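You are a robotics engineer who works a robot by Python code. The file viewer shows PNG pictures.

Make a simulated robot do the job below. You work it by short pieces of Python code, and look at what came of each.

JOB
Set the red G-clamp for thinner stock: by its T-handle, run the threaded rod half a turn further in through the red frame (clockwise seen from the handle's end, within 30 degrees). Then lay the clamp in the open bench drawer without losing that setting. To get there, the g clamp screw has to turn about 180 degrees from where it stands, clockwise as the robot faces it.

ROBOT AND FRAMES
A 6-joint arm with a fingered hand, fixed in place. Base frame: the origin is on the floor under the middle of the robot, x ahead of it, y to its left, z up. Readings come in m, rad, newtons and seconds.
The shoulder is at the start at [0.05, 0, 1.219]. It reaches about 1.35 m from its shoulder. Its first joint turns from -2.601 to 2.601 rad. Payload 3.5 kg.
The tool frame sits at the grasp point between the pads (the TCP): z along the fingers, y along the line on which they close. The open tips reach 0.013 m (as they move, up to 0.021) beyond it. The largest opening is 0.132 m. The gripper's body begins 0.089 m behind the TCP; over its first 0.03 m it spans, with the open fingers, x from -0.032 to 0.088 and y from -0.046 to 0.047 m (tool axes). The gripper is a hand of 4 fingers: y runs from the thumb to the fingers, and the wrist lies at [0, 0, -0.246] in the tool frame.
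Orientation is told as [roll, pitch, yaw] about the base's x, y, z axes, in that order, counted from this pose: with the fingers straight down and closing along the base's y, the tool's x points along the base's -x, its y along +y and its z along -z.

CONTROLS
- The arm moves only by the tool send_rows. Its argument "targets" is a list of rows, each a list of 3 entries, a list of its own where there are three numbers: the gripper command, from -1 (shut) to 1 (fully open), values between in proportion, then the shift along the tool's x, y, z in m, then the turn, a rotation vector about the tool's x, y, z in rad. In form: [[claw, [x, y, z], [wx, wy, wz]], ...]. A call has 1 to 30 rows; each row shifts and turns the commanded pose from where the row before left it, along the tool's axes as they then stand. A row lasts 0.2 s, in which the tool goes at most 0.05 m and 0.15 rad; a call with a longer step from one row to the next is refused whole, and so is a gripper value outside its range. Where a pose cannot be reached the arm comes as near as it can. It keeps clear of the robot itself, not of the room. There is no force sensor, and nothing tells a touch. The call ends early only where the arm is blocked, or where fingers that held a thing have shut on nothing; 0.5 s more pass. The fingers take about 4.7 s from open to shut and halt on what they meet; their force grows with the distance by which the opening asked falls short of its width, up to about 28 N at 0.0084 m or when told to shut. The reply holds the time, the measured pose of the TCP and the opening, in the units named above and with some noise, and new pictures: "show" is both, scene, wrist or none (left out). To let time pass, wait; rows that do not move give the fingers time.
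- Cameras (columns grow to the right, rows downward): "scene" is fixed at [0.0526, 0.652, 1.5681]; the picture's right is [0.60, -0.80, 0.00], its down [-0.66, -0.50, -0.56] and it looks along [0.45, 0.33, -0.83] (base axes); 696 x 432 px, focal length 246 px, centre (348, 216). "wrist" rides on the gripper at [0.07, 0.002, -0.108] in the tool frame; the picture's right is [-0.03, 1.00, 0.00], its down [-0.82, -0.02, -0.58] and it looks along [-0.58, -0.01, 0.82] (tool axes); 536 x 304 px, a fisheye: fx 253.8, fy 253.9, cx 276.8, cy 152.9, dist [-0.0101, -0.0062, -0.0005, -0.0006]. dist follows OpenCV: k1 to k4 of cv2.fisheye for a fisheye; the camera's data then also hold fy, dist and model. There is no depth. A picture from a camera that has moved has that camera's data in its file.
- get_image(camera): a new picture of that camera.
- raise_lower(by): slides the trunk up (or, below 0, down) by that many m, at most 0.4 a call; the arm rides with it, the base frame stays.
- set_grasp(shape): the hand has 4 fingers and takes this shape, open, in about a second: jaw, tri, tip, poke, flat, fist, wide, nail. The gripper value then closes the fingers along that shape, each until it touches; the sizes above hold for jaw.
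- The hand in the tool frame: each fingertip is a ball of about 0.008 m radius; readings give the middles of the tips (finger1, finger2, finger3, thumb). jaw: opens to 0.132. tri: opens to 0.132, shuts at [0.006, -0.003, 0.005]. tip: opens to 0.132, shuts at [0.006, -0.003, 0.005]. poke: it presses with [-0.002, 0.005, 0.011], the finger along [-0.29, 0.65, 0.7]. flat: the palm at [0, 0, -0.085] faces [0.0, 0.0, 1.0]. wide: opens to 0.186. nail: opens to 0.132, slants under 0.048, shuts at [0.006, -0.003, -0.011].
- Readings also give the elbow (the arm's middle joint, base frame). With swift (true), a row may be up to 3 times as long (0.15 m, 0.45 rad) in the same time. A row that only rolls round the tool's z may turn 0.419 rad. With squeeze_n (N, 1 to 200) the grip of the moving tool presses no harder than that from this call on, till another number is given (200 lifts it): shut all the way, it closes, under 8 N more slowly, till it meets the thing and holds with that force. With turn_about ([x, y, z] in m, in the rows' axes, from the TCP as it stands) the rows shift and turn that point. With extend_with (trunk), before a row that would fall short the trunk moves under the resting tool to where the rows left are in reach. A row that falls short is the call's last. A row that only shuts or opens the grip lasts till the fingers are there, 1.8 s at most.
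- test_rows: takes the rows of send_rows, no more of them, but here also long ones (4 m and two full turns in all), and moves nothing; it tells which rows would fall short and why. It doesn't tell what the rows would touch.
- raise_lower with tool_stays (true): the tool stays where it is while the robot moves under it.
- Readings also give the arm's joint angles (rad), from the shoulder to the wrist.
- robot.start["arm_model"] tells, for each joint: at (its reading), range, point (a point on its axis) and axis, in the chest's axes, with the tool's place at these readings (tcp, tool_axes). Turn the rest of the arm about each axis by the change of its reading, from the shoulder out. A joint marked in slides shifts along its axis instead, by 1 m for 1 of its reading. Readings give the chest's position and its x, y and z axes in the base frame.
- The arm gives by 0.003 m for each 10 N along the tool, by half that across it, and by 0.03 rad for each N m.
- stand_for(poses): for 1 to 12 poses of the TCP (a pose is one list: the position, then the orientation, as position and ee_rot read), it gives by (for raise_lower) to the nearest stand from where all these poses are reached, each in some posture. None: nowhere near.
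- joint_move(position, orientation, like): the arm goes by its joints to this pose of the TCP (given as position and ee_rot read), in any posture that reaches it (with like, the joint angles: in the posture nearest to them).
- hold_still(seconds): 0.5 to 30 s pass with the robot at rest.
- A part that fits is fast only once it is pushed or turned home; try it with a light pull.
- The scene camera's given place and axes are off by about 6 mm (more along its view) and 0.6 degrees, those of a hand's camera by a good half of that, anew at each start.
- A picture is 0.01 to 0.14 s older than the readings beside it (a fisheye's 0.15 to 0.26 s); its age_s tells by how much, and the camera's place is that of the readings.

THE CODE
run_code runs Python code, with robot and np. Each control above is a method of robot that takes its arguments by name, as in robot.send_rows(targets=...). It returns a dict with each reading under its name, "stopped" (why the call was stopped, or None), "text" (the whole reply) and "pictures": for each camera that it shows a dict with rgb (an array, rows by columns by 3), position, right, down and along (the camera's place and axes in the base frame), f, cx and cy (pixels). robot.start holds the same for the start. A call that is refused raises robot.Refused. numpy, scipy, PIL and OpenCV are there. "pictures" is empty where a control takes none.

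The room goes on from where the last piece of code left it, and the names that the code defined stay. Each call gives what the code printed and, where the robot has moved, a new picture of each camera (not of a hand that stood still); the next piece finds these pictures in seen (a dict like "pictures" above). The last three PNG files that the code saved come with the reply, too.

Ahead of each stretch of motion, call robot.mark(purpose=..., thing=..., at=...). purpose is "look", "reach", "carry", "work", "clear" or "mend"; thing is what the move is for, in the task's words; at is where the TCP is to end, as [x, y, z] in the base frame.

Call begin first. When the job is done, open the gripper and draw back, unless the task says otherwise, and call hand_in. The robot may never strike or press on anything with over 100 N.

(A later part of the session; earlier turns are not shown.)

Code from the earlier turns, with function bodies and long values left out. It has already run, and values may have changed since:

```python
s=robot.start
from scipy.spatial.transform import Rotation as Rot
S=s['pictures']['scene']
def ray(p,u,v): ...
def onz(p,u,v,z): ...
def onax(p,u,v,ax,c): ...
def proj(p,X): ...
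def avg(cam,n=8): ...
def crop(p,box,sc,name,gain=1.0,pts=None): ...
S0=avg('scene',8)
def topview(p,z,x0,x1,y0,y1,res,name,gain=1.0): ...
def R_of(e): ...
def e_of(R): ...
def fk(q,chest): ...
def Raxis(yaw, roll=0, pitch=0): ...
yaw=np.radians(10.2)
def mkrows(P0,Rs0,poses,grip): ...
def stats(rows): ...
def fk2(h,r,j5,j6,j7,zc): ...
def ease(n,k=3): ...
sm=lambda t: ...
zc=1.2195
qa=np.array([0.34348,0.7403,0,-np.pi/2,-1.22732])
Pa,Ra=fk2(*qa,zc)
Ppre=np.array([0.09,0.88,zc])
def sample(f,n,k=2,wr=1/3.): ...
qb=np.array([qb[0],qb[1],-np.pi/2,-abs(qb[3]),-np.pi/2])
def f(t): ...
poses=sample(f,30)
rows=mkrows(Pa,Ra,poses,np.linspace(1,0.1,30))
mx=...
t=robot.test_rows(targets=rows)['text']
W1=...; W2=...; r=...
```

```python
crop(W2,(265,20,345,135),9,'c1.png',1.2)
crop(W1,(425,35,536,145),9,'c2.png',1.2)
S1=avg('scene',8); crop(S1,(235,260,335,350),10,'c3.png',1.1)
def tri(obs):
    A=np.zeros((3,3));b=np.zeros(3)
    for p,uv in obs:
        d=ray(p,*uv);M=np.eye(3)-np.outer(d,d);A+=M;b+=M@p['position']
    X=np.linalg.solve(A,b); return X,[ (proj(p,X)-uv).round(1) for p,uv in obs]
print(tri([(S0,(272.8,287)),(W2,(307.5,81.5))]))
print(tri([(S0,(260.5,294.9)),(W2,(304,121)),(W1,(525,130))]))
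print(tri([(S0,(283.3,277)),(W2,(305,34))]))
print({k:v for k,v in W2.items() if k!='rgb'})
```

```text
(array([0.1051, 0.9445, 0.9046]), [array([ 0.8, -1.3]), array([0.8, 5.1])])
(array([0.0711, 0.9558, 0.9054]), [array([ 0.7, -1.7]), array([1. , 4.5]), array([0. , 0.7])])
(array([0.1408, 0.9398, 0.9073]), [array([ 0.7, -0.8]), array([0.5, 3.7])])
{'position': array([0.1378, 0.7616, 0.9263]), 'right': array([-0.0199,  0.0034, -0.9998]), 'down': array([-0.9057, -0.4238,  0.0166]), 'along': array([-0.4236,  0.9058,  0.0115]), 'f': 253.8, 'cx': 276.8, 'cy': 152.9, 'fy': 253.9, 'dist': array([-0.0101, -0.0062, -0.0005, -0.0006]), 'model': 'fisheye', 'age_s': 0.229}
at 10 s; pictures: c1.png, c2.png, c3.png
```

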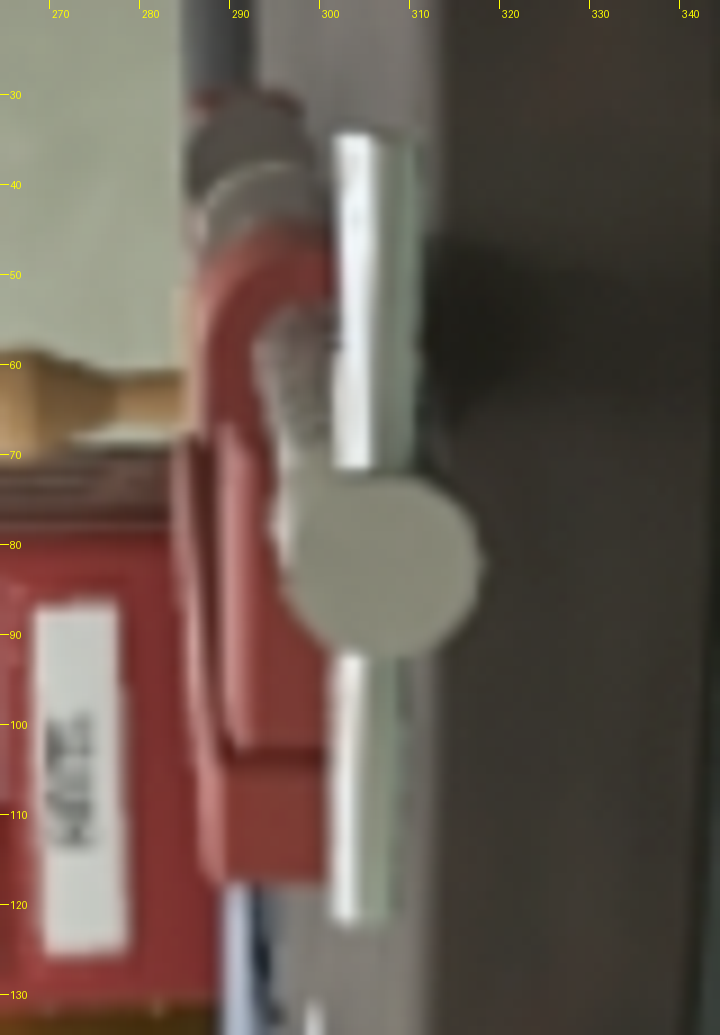

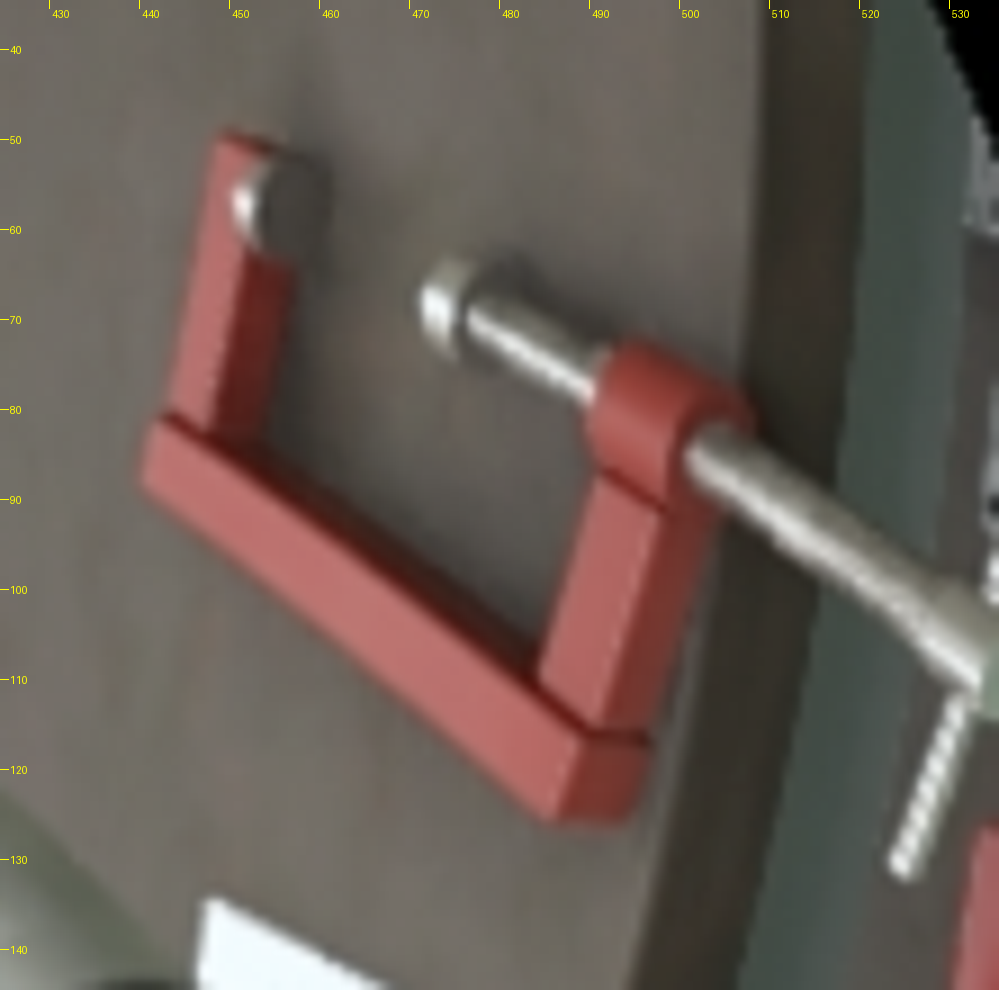

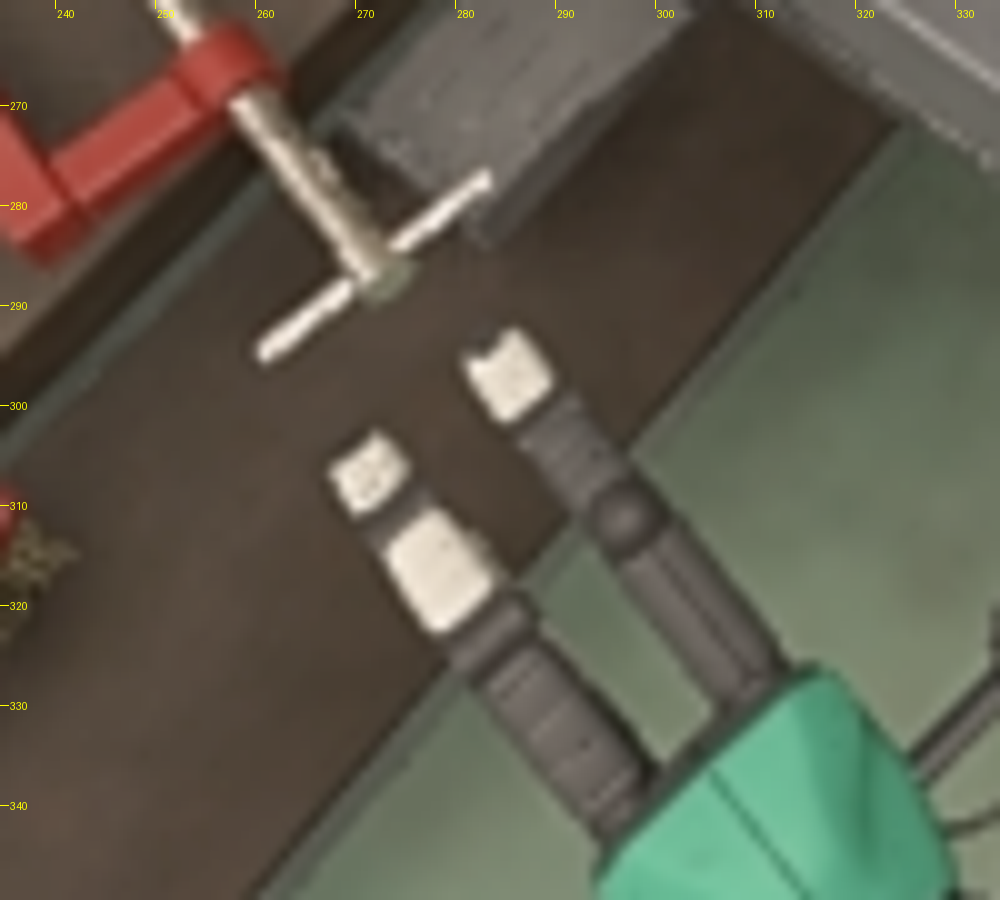

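```python
P2=np.array(r['position']);R2=R_of(r['ee_rot'])
W0=s['pictures']['wrist'];Pst=np.array(s['position']);Rst=R_of(s['ee_rot'])
def tips(w): return np.array([[.018,w/2+.008,.005],[-.018,w/2+.008,.005],[-.018,-w/2-.008,.005],[.018,-w/2-.008,.005]])
def ball(p,X,rad=0.008,n=16):
    d=X-p['position'];d/=np.linalg.norm(d);u=np.cross(d,[0.3,0.5,0.8]);u/=np.linalg.norm(u);v=np.cross(d,u)
    return [X]+[X+rad*(np.cos(t)*u+np.sin(t)*v) for t in np.linspace(0,2*np.pi,n,endpoint=False)]
pts=sum([ball(W2,P2+R2@t) for t in tips(0.072)],[])
crop(W2,(160,85,410,200),6,'c1.png',1.0,pts)
pts=sum([ball(W0,Pst+Rst@t) for t in tips(0.132)],[])
crop(W0,(115,85,455,200),5,'c2.png',1.0,pts)
pts=sum([ball(S1,P2+R2@t) for t in tips(0.072)],[])
crop(S1,(250,270,310,330),14,'c3.png',1.0,pts)
print(R2.T@(W2['position']-P2),R2.T@W2['right'],R2.T@W2['down'],R2.T@W2['along'])
```

```text
[ 0.0685  0.0034 -0.1077] [-0.0232  0.9997 -0.0014] [-0.8154 -0.0197 -0.5787] [-0.5786 -0.0123  0.8156]
at 10 s; pictures: c1.png, c2.png, c3.png
```

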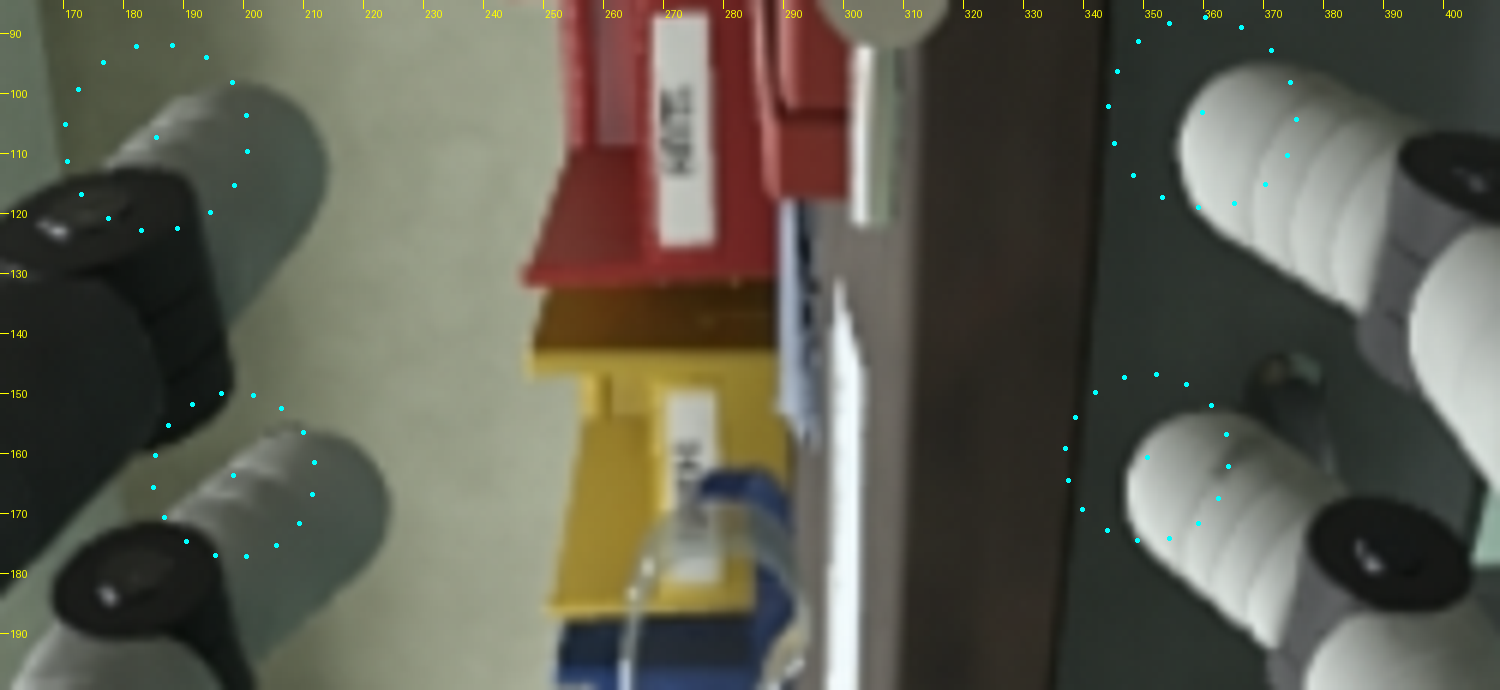

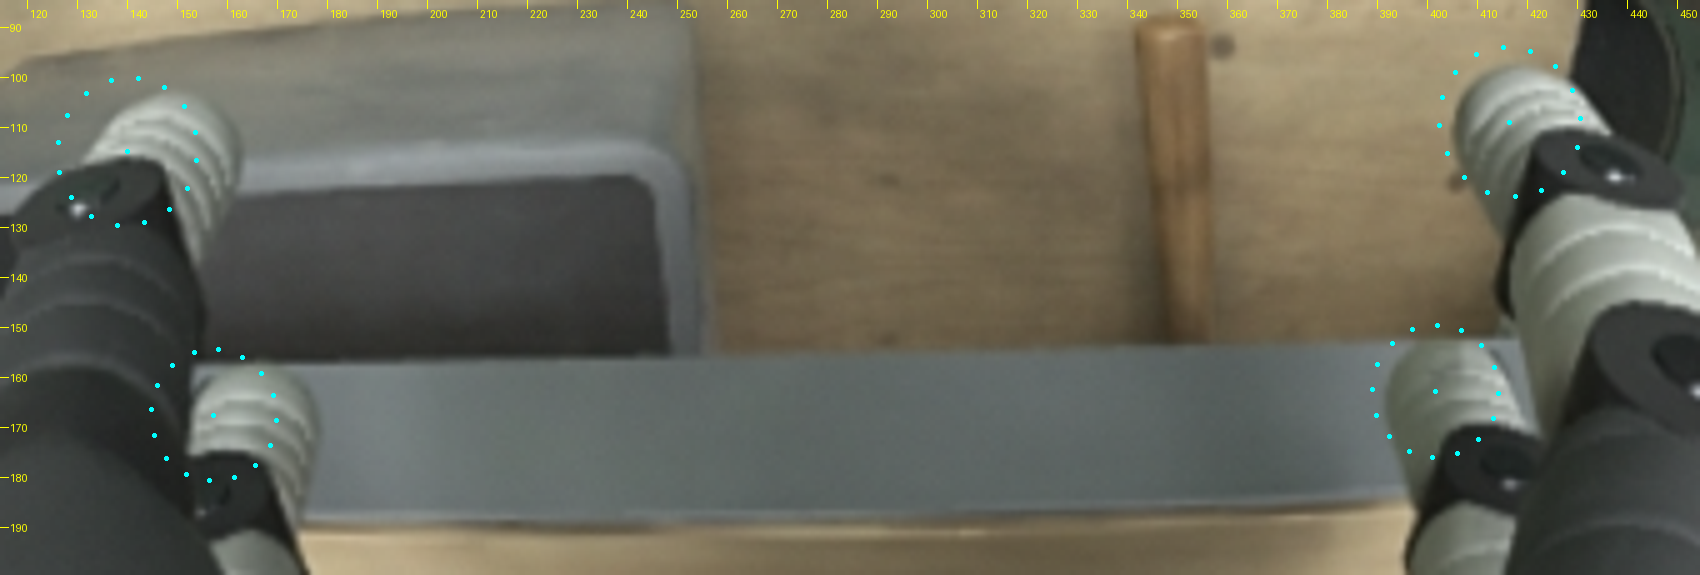

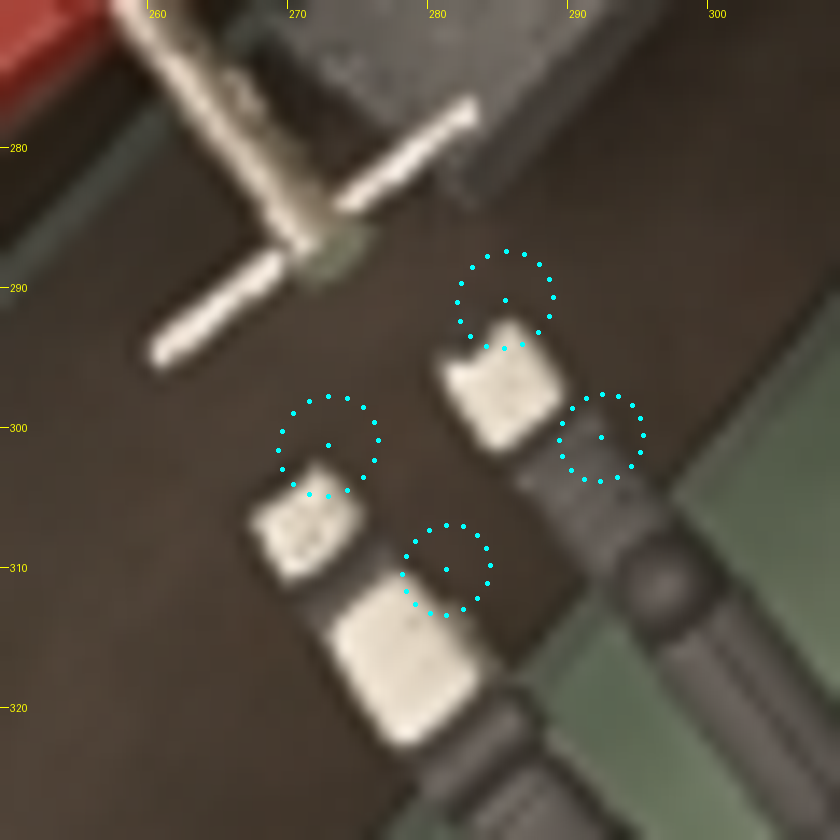

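```python
from scipy.optimize import least_squares
from scipy.ndimage import map_coordinates
def edgepts(p,c,angs,r0,r1):
    g=p['rgb'].astype(float); out=[]
    for a_ in np.radians(angs):
        rr=np.arange(r0,r1,0.1); u=c[0]+rr*np.cos(a_); v=c[1]+rr*np.sin(a_)
        pr=np.stack([map_coordinates(g[...,k],[v,u],order=3) for k in range(3)],1)
        d=np.linalg.norm(np.gradient(pr,axis=0),axis=1); i=np.argmax(d); out.append((u[i],v[i]))
    return np.array(out)
E2=[edgepts(W2,(371.5,110.9),np.arange(140,285,12),13,18),edgepts(W2,(361,166.8),np.arange(140,290,12),11.5,16),
    edgepts(W2,(211,169.6),np.arange(-110,40,12),11.5,16),edgepts(W2,(199.2,113.8),np.arange(-105,30,12),13,18)]
for E in E2:
    x=least_squares(lambda c:np.hypot(*(E-c[:2]).T)-c[2],[*E.mean(0),14]); print(x.x,np.abs(x.fun).max())
Mp=np.array([0.07,0.002,-0.108]); MR=np.stack([[-0.025,0.9997,0.0],[-0.8157,-0.0198,-0.5783],[-0.578,-0.0140,0.8158]],1)
U_,_,V_=np.linalg.svd(MR); MR=U_@V_
def wcam(p,P,R,m):
    q=dict(p); C=R@Rot.from_rotvec(m[3:6]).as_matrix()@MR
    q.update(position=P+R@(Mp+m[:3]),right=C[:,0],down=C[:,1],along=C[:,2]); return q
def scam(p,m):
    q=dict(p); D=Rot.from_rotvec(m[3:6]).as_matrix()
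    q.update(position=S['position']+m[:3],right=D@S['right'],down=D@S['down'],along=D@S['along']); return q
Rc=Raxis(yaw,np.pi)
pose1=(np.array([0.0896,0.88,1.2196]),R_of([-1.569,0.003,2.962])); pose2=(np.array([0.0897,0.8799,0.9296]),R_of([-1.5715,0.002,2.9625]))
F={'near_out_top':[(236.3,284.2),(485.7,125.8),(288.7,117.5)],
   'near_in_top':[(241.3,280),(489.5,116.3),(289,103.5)],
   'far_out_top':[(212,249.7),(439.7,88.3),None],
   'far_in_top':[(217.3,246.3),(442.3,80.5),(284,68)],
   'fararm_end':[(237,234),(448.7,49.3),None],
   'barL':[(260.3,295),(524.8,131.5),(305,121.7)],
   'barR':[(283.4,277),None,(306.3,34.7)],
   'hub':[(272.9,287.3),None,(307,82.3)],
   'anvil':[(237.2,241.2),(457,57.5),(292.5,37.5)],
   'bossface':[(259.5,269.7),(504,84.7),(298.5,59)],
   'knob':[(161.7,204.6),(379.5,70),(267,64)],
   'card_fr':[(196,279.6),(447.5,134.3),(299,130.5)]}
names=list(F)
def cams(x):
    c=[scam(S0,x[:6])]
    for p,(P,R),d in ((W1,pose1,x[12:18]),(W2,pose2,x[18:24])):
        c.append(wcam(p,P+d[:3],Rot.from_rotvec(d[3:]).as_matrix()@R,x[6:12]))
    return c
def res(x):
    c=cams(x); o=[x[:3]/0.006,x[3:6]/0.008,x[6:9]/0.003,x[9:12]/0.005,x[12:15]/0.0005,x[15:18]/0.002,x[18:21]/0.0005,x[21:24]/0.002,[(x[24]-0.008)/0.0007]]
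    for i,n in enumerate(names):
        for p,uv in zip(c,F[n]):
            if uv: o.append((proj(p,x[25+3*i:28+3*i])-uv)/0.5)
    pt=wcam(W2,np.zeros(3),np.eye(3),x[6:12])
    for E,t in zip(E2,tips(0.072)):
        o.append([(np.linalg.norm(np.cross(t-pt['position'],ray(pt,*e)))-x[24])/0.0005 for e in E])
    for uv,t in (((270.3,305.7),tips(0.072)[2]),((283.8,295.5),tips(0.072)[3])):
        o.append((proj(c[0],pose2[0]+pose2[1]@t)-uv)/1.0)
    return np.concatenate(o)
x0=np.r_[np.zeros(24),0.008,np.concatenate([tri([(p,uv) for p,uv in zip((S0,W1,W2),F[n]) if uv])[0] for n in names])]
sol=least_squares(res,x0,x_scale=0.001); x=sol.x
sd=np.sqrt(np.diag(np.linalg.inv(sol.jac.T@sol.jac)))
print(x[:25],sol.cost); c=cams(x)
PT={}
for i,n in enumerate(names):
    PT[n]=x[25+3*i:28+3*i]; print(n,PT[n],sd[25+3*i:28+3*i],[(proj(p,PT[n])-uv).round(1) for p,uv in zip(c,F[n]) if uv])
print(sol.fun[-4:])
for a_,b_ in (('hub','anvil'),('near_out_top','far_out_top'),('near_in_top','far_in_top'),('barL','barR')):
    d=PT[b_]-PT[a_]; print(a_,b_,np.linalg.norm(d),np.degrees(np.arctan2(d[0],d[1])),np.degrees(np.arcsin(d[2]/np.linalg.norm(d))))
ms,mw=x[:6].copy(),x[6:12].copy()
```

```text
[370.8707 109.9651  14.94  ] 0.36970368125770214
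[360.8271 166.7317  13.6228] 0.2838818297147032
[210.4602 169.6571  13.9211] 1.1700612168605158
[200.2856 112.8797  14.0238] 0.7692097018300075
[ 0.0064  0.0012 -0.0008  0.0071 -0.0033 -0.0071  0.0024 -0.0052  0.0004
  0.0007  0.0008 -0.0027  0.0008  0.0001 -0.0001  0.0002 -0.0038 -0.0033
 -0.0007 -0.0003  0.     -0.      0.0001  0.0036  0.008 ] 25.699159259682403
near_out_top [0.0586 1.0268 0.9228] [0.001  0.0017 0.001 ] [array([-0.1, -0.3]), array([ 0.2, -0.2]), array([-0. ,  0.2])]
near_in_top [0.0747 1.0242 0.9224] [0.0009 0.0017 0.0009] [array([ 0.3, -0.2]), array([-0.1, -0.6]), array([0.1, 0.6])]
far_out_top [0.0832 1.162  0.9261] [0.0015 0.0049 0.0042] [array([ 0. , -0.1]), array([0. , 0.1])]
far_in_top [0.099  1.1593 0.9244] [0.0014 0.0024 0.0014] [array([0.1, 0.1]), array([-0.1, -0.1]), array([0. , 0.1])]
fararm_end [0.1586 1.1434 0.9275] [0.0015 0.0055 0.0048] [array([-0.2,  0.4]), array([-0. , -0.3])]
barL [0.0769 0.9571 0.9121] [0.0008 0.0015 0.0007] [array([0.1, 0.1]), array([-0.1,  0. ]), array([ 0., -0.])]
barR [0.1464 0.9427 0.9132] [0.0006 0.0021 0.0007] [array([-0.5,  0.6]), array([-0. , -0.2])]
hub [0.1112 0.9456 0.9123] [0.0007 0.002  0.0007] [array([ 0., -0.]), array([0., 0.])]
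anvil [0.1468 1.1356 0.9121] [0.0013 0.0023 0.0013] [array([ 0.1, -0.2]), array([ 0. , -0.1]), array([0. , 0.2])]
bossface [0.124  1.0123 0.9133] [0.0008 0.0017 0.0009] [array([-0.1, -0.1]), array([-0. ,  0.3]), array([-0. , -0.2])]
knob [0.0849 1.3895 0.9609] [0.0022 0.0043 0.0023] [array([-0.1,  0.2]), array([-0. , -0.5]), array([0. , 0.3])]
card_fr [0.0009 1.1411 0.9021] [0.0015 0.0024 0.0015] [array([-0.2, -0.6]), array([ 0.5, -0. ]), array([-0.1,  0.3])]
[1.2318 0.5619 0.4521 0.0757]
hub anvil 0.19328655863055583 10.60482159294271 -0.048040819725305786
near_out_top far_out_top 0.13738992043919476 10.321968761301983 1.3886649783609748
near_in_top far_in_top 0.1373601491654492 10.211559463134074 0.833298520086478
barL barR 0.07106823394709033 101.70857732577957 0.8626721847841187
at 10 s; pictures: none, as the robot has not moved
```

```python
yaw=np.radians(10.35); Rg=Raxis(yaw,np.pi); a=Rg[:,2]
bar=np.array([0.1118,0.9500,0.9124]); Pg=bar-0.0050*a
robot.mark(purpose='reach',thing='T-handle of the red G-clamp',at=Pg.tolist())
r=robot.raise_lower(by=-0.0172); print(r['text'])
Pc=np.array([0.0896,0.8799,Pg[2]]); Rc=Rg.copy()
d=Pg-Pc; al=(d@a)*a; lat=d-al
poses=[(Pc+al*t+lat*(1-(1-t)**2),Rg) for t in ease(8,3)]
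g=lambda w:w/0.066-1
rows=mkrows(Pc,Rc,poses,np.linspace(g(0.066),g(0.024),8)); print(stats(rows))
t=robot.test_rows(targets=rows)['text']; print(t)
if t.startswith('every'):
    r=robot.send_rows(targets=rows); print(r['text']); Pc=Pg.copy()
    W3=avg('wrist',6); S3=avg('scene',8)
    T3=wcam(W3,np.zeros(3),np.eye(3),mw)
    pts=sum([ball(T3,t) for t in tips(r['gripper_width'])],[])+[np.array([xx,0,0.005]) for xx in (-0.0355,0,0.0355)]
    crop(T3,(200,50,370,220),6,'c1.png',1.1,pts)
    crop(S3,(235,245,315,325),12,'c2.png',1.1)
```

```text
time_s: 11.0
position: [0.0886, 0.88, 0.9125]
ee_rot: [-1.57, 0.003, 2.962]
gripper_width: 0.072
shape: jaw
fingertips: [[0.0178, 0.044, 0.0055], [-0.0186, 0.0436, 0.0041], [-0.0175, -0.0443, 0.0053], [0.0182, -0.0444, 0.0053]]
joint angles: [-1.578, 0.0, 0.079, 0.079, -1.564, -0.187, -1.581]
elbow: [0.0444, 0.5345, 0.911]
trunk travel left (down, up): [-0.577, 0.393]
chest position: [-0.0009, -0.0002, 0.9122]
chest axes: [[1.0, 0.0, 0.0], [0.0, 1.0, 0.0], [0.0, 0.0, 1.0]]
(8, np.float64(0.0137694949110507), np.float64(0.0))
every row is in reach
fingertips at the last pose, as now bent (base frame): [[0.129, 0.947, 0.868], [0.094, 0.953, 0.868], [0.094, 0.953, 0.956], [0.129, 0.947, 0.956]]
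time_s: 13.0
position: [0.1108, 0.9447, 0.9119]
ee_rot: [-1.57, 0.003, 2.962]
gripper_width: 0.0228
shape: jaw
fingertips: [[0.0176, 0.0144, 0.0027], [-0.0186, 0.0139, 0.0037], [-0.019, -0.0147, 0.0032], [0.0184, -0.0162, 0.0042]]
joint angles: [-1.548, 0.0, 0.112, 0.112, -1.566, -0.155, -1.58]
elbow: [0.0653, 0.6039, 0.9107]
joints allow a turn about the tool's z of: [4.538, -1.396]
trunk travel left (down, up): [-0.577, 0.393]
chest position: [-0.0009, -0.0002, 0.9123]
chest axes: [[1.0, 0.0, 0.0], [0.0, 1.0, 0.0], [0.0, 0.0, 1.0]]
at 13 s; pictures: scene, wrist, c1.png, c2.png
```

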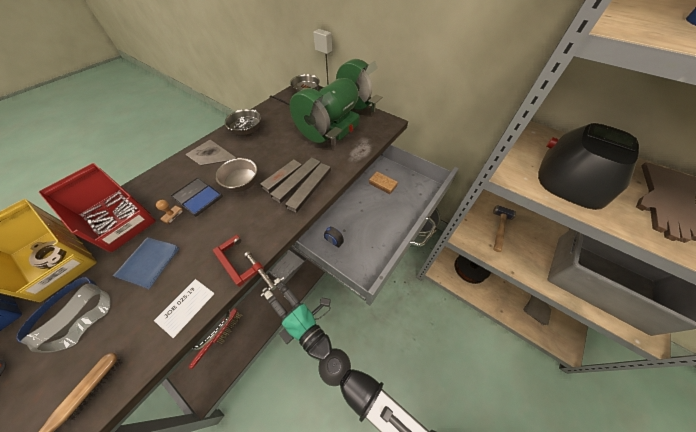

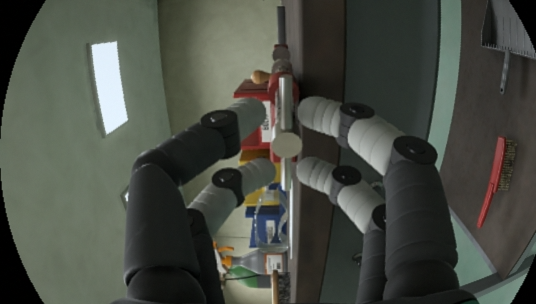

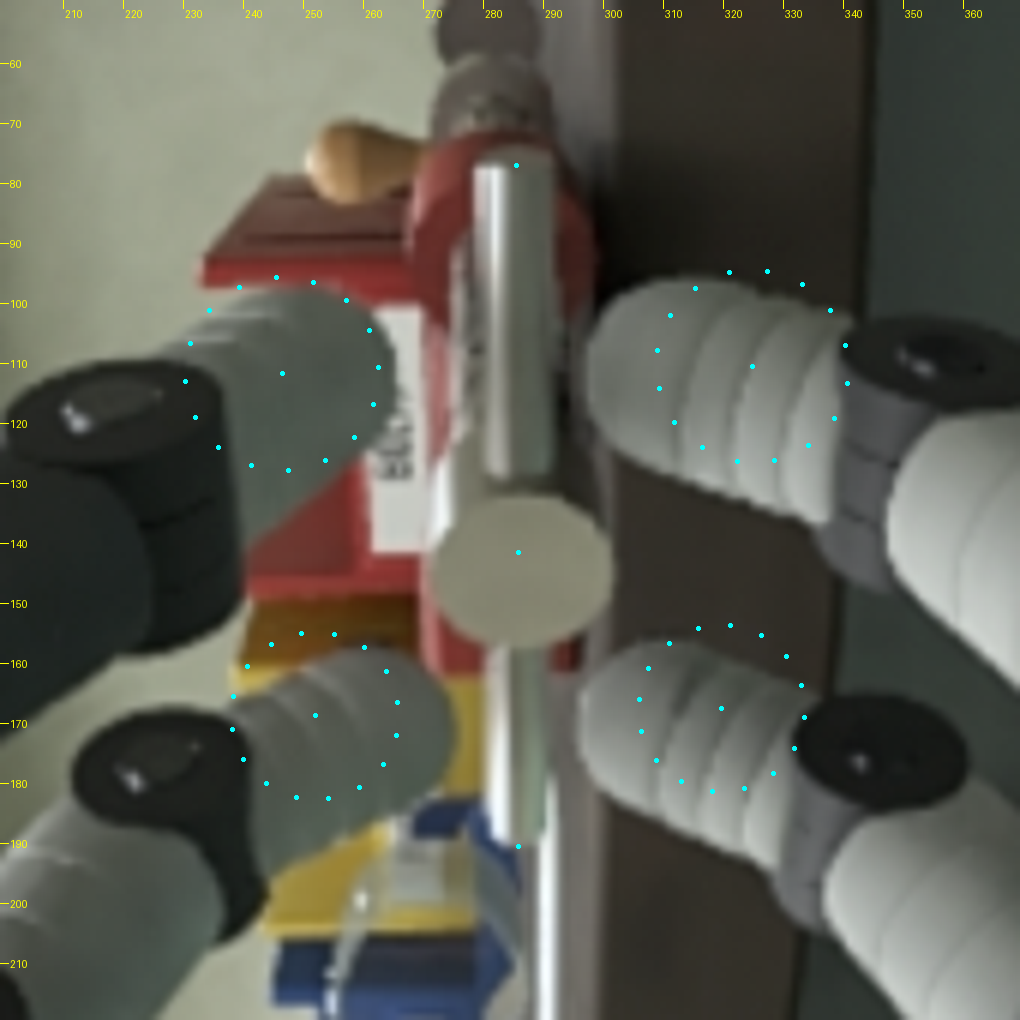

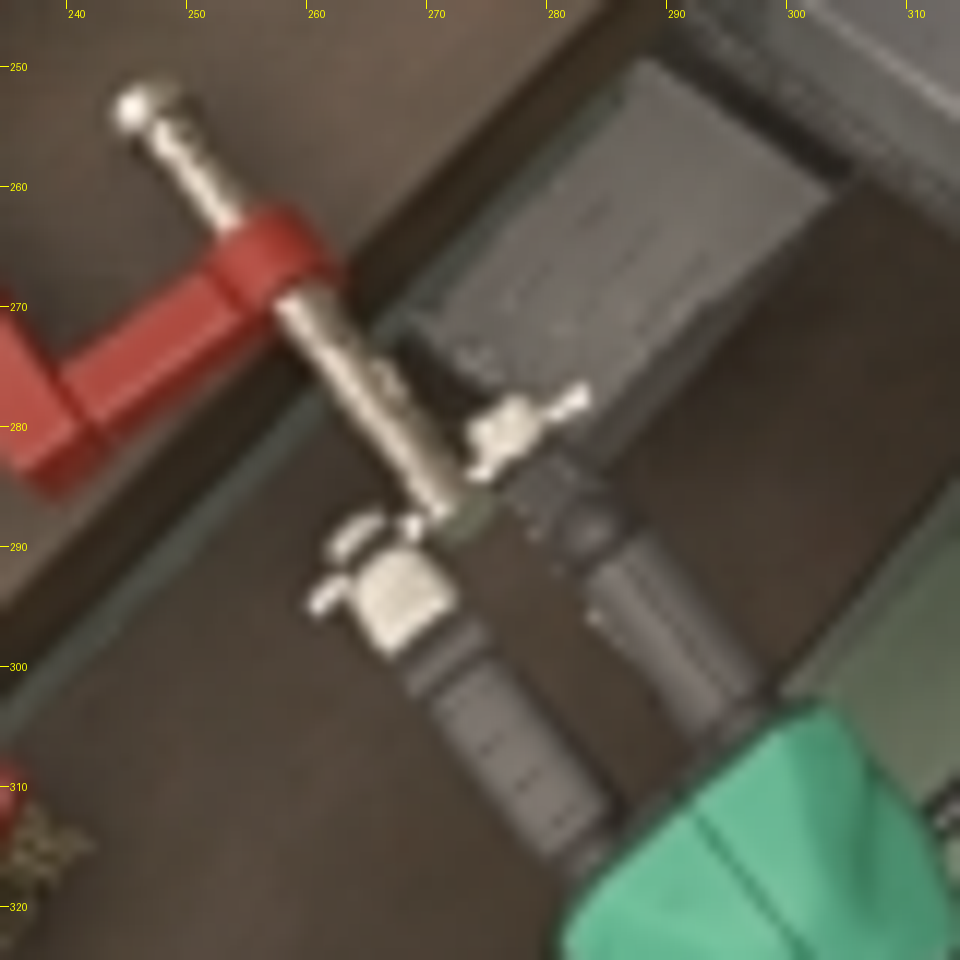

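```python
Pg=Pc+0.002*a
robot.mark(purpose='reach',thing='T-handle of the red G-clamp',at=Pg.tolist())
r=robot.send_rows(targets=[[g(0.024),[0,0,0.002],[0,0,0]],[-1,[0,0,0],[0,0,0]]],squeeze_n=14); print(r['text']); Pc=Pg.copy()
W4=avg('wrist',4); S4=avg('scene',6)
T4=wcam(W4,np.zeros(3),np.eye(3),mw)
pts=sum([ball(T4,np.array(t)) for t in r['fingertips']],[])+[np.array([xx,0,0.003]) for xx in (-0.0355,0,0.0355)]
crop(T4,(200,50,370,220),6,'c1.png',1.1,pts)
crop(S4,(200,225,315,325),10,'c2.png',1.1)
```

```text
time_s: 14.9
position: [0.1109, 0.9477, 0.9099]
ee_rot: [-1.57, 0.003, 2.962]
gripper_width: 0.002
shape: jaw
fingertips: [[0.0183, 0.0073, 0.0038], [-0.0179, 0.008, 0.0047], [-0.0181, -0.008, 0.0051], [0.0184, -0.0081, 0.0055]]
joint angles: [-1.546, 0.0, 0.112, 0.112, -1.564, -0.155, -1.581]
elbow: [0.066, 0.608, 0.9086]
joints allow a turn about the tool's z of: [4.538, -1.396]
trunk travel left (down, up): [-0.577, 0.393]
chest position: [-0.0009, -0.0002, 0.9122]
chest axes: [[1.0, 0.0, 0.0], [0.0, 1.0, -0.0001], [0.0, 0.0001, 1.0]]
at 15 s; pictures: scene, wrist, c1.png, c2.png
```

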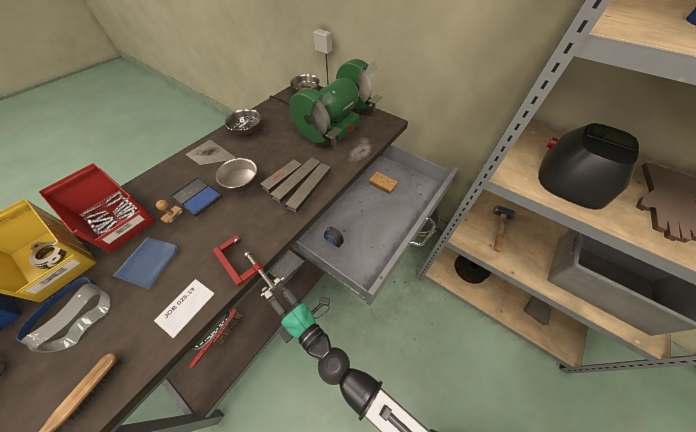

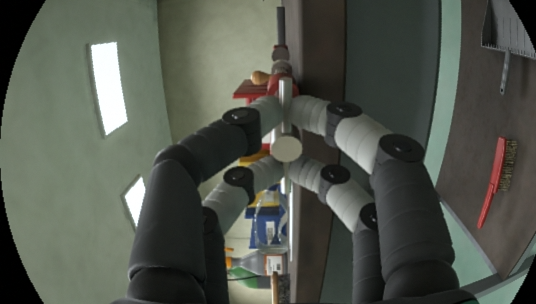

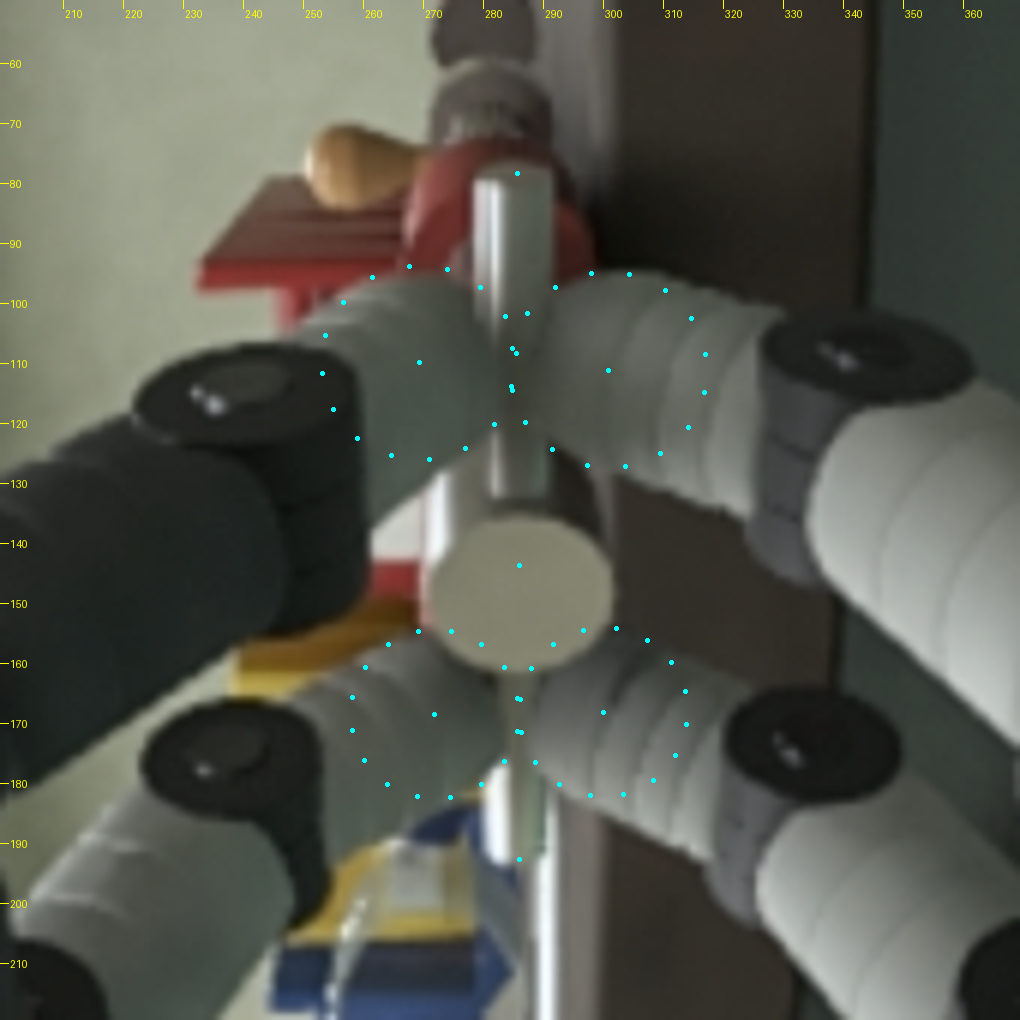

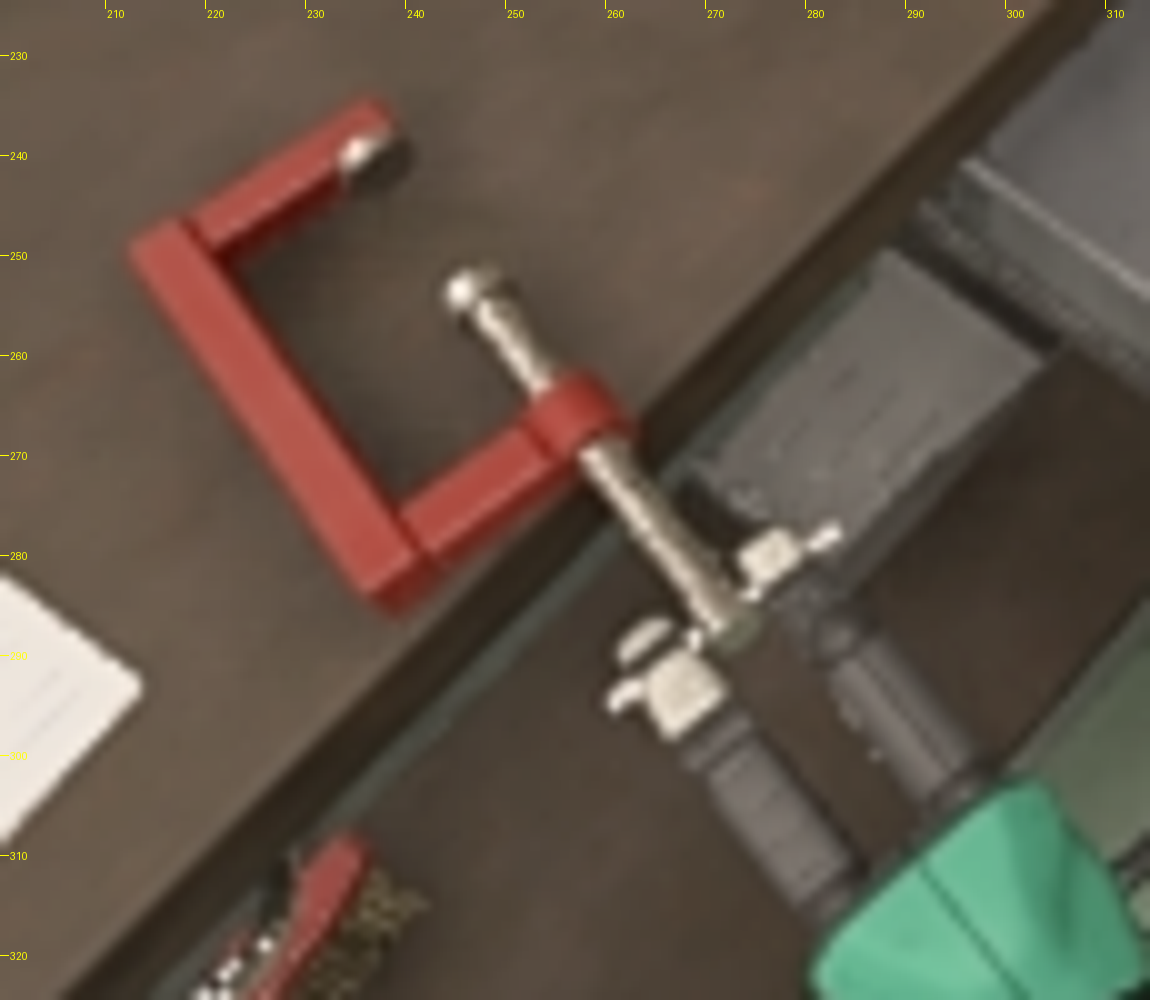

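```python
def redstat(p,box=(200,222,268,292)):
    a_=p['rgb'][box[1]:box[3],box[0]:box[2]].astype(float)
    m=np.clip((a_[...,0]-a_[...,1])/(a_[...,0]+a_[...,1]+20)-0.15,0,0.15)/0.15
    m[:, 48:]=0
    V,U=np.mgrid[box[1]:box[3],box[0]:box[2]]
    return np.array([m.sum(),(m*U).sum()/m.sum(),(m*V).sum()/m.sum()])
print(redstat(S0),redstat(S4))
robot.mark(purpose='work',thing='T-handle of the red G-clamp',at=(Pc+0.001*a).tolist())
def turn(angs): return [[-1,[0,0,0.001*t/np.pi],[0,0,float(t)]] for t in angs]
r=robot.send_rows(targets=turn(np.radians([6,10,11,11,7]))); print(r['text'])
W5=avg('wrist',4); S5=avg('scene',6); print(redstat(S5))
crop(S5,(200,225,315,325),10,'c2.png',1.1)
crop(W5,(180,20,390,220),5,'c1.png',1.2)
```

```text
[588.4193 229.8474 262.0649] [590.069  229.8843 262.0793]
time_s: 16.3
position: [0.1121, 0.9456, 0.9119]
ee_rot: [-1.565, -0.789, 2.957]
gripper_width: 0.0018
shape: jaw
fingertips: [[0.0183, 0.0073, 0.0038], [-0.0179, 0.008, 0.0047], [-0.0181, -0.008, 0.0051], [0.0184, -0.0081, 0.0055]]
joint angles: [-1.548, 0.0, 0.112, 0.112, -1.55, -0.159, -0.803]
elbow: [0.0663, 0.6052, 0.9136]
joints allow a turn about the tool's z of: [3.84, -2.094]
trunk travel left (down, up): [-0.577, 0.393]
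chest position: [-0.0009, -0.0004, 0.9123]
chest axes: [[1.0, 0.0, 0.0], [0.0, 1.0, 0.0003], [0.0, -0.0003, 1.0]]
[591.4411 230.0305 261.9123]
at 16 s; pictures: scene, wrist, c2.png, c1.png
```

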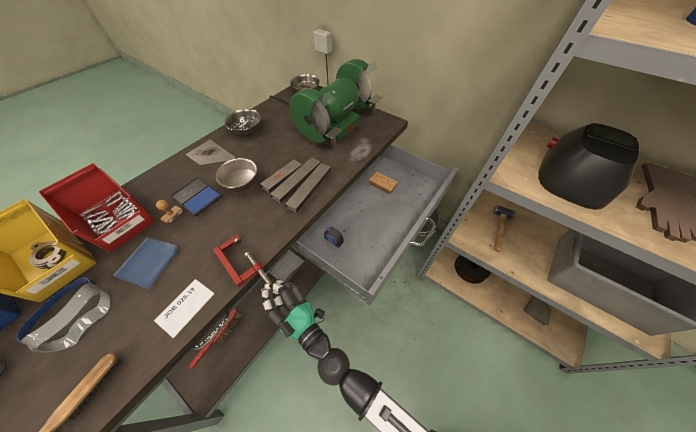

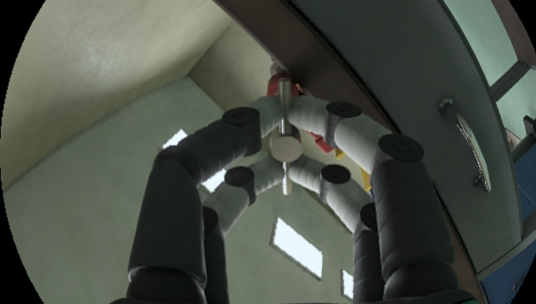

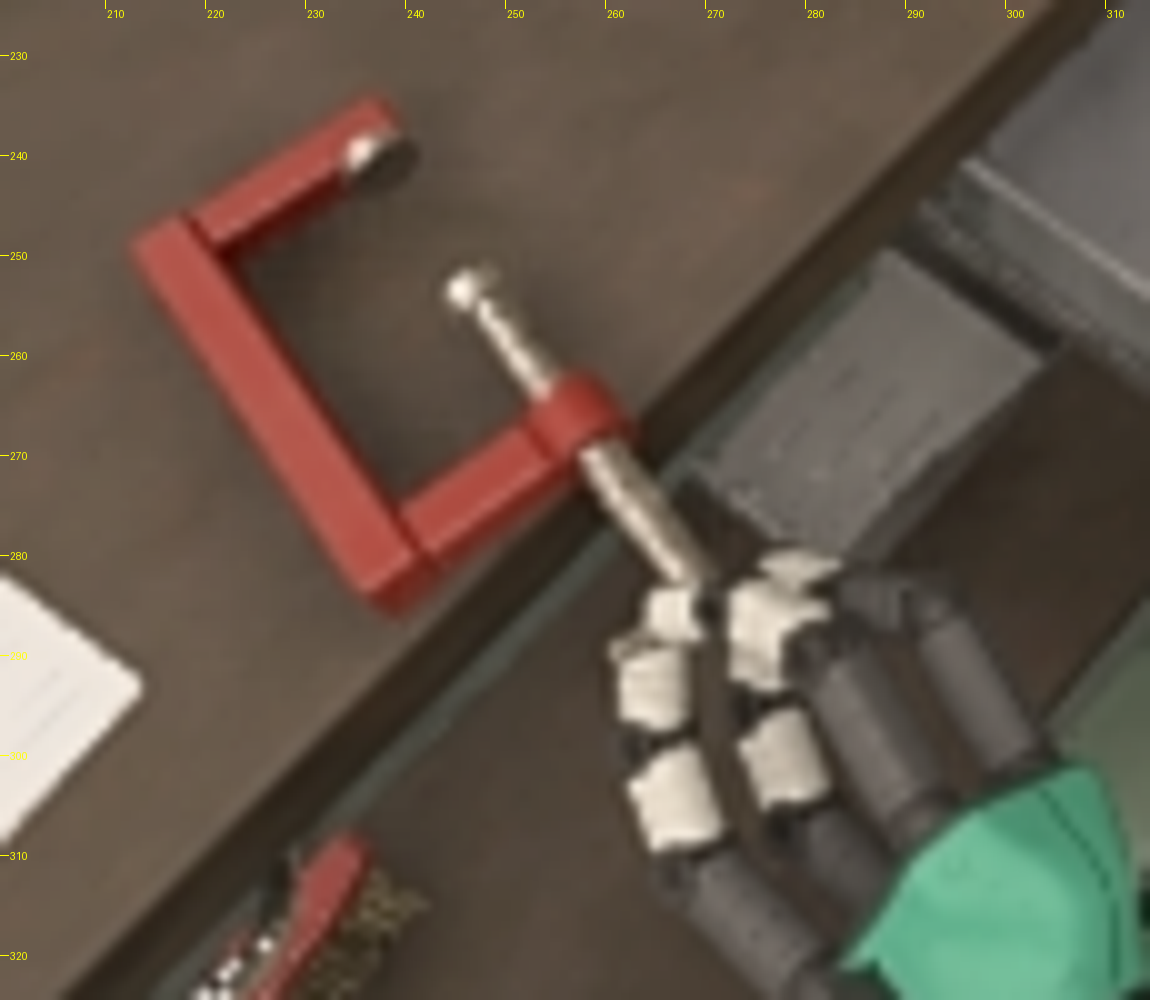

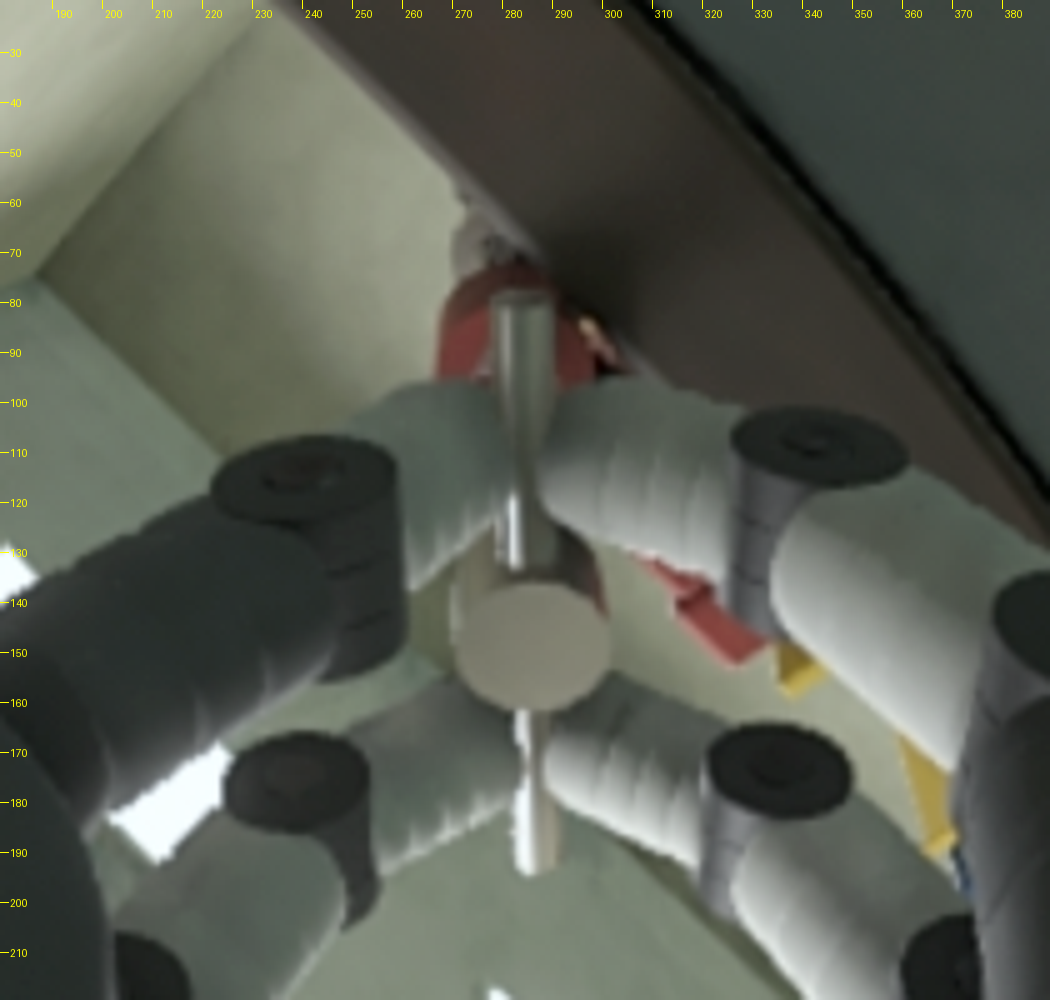

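```python
angs=np.diff(np.r_[0,ease(12,2)])*np.radians(136)
r=robot.send_rows(targets=turn(angs)); print(r['text'])
W6=avg('wrist',4); S6=avg('scene',6); print(redstat(S6))
crop(S6,(200,225,315,325),10,'c2.png',1.1)
crop(W6,(180,20,390,220),5,'c1.png',1.2)
```

```text
time_s: 19.0
position: [0.1119, 0.9477, 0.9124]
ee_rot: [1.569, 0.017, -0.179]
gripper_width: 0.0021
shape: jaw
fingertips: [[0.0183, 0.0073, 0.0038], [-0.0185, 0.0083, 0.0049], [-0.0186, -0.0065, 0.0032], [0.0184, -0.0081, 0.0055]]
joint angles: [-1.546, 0.0, 0.113, 0.113, -1.559, -0.155, 1.574]
elbow: [0.0618, 0.6056, 0.9135]
joints allow a turn about the tool's z of: [1.396, -4.538]
trunk travel left (down, up): [-0.577, 0.393]
chest position: [-0.001, -0.0003, 0.9123]
chest axes: [[1.0, 0.0, 0.0001], [0.0, 1.0, 0.0002], [-0.0001, -0.0002, 1.0]]
[590.7813 229.9994 261.931 ]
at 19 s; pictures: scene, wrist, c2.png, c1.png
```

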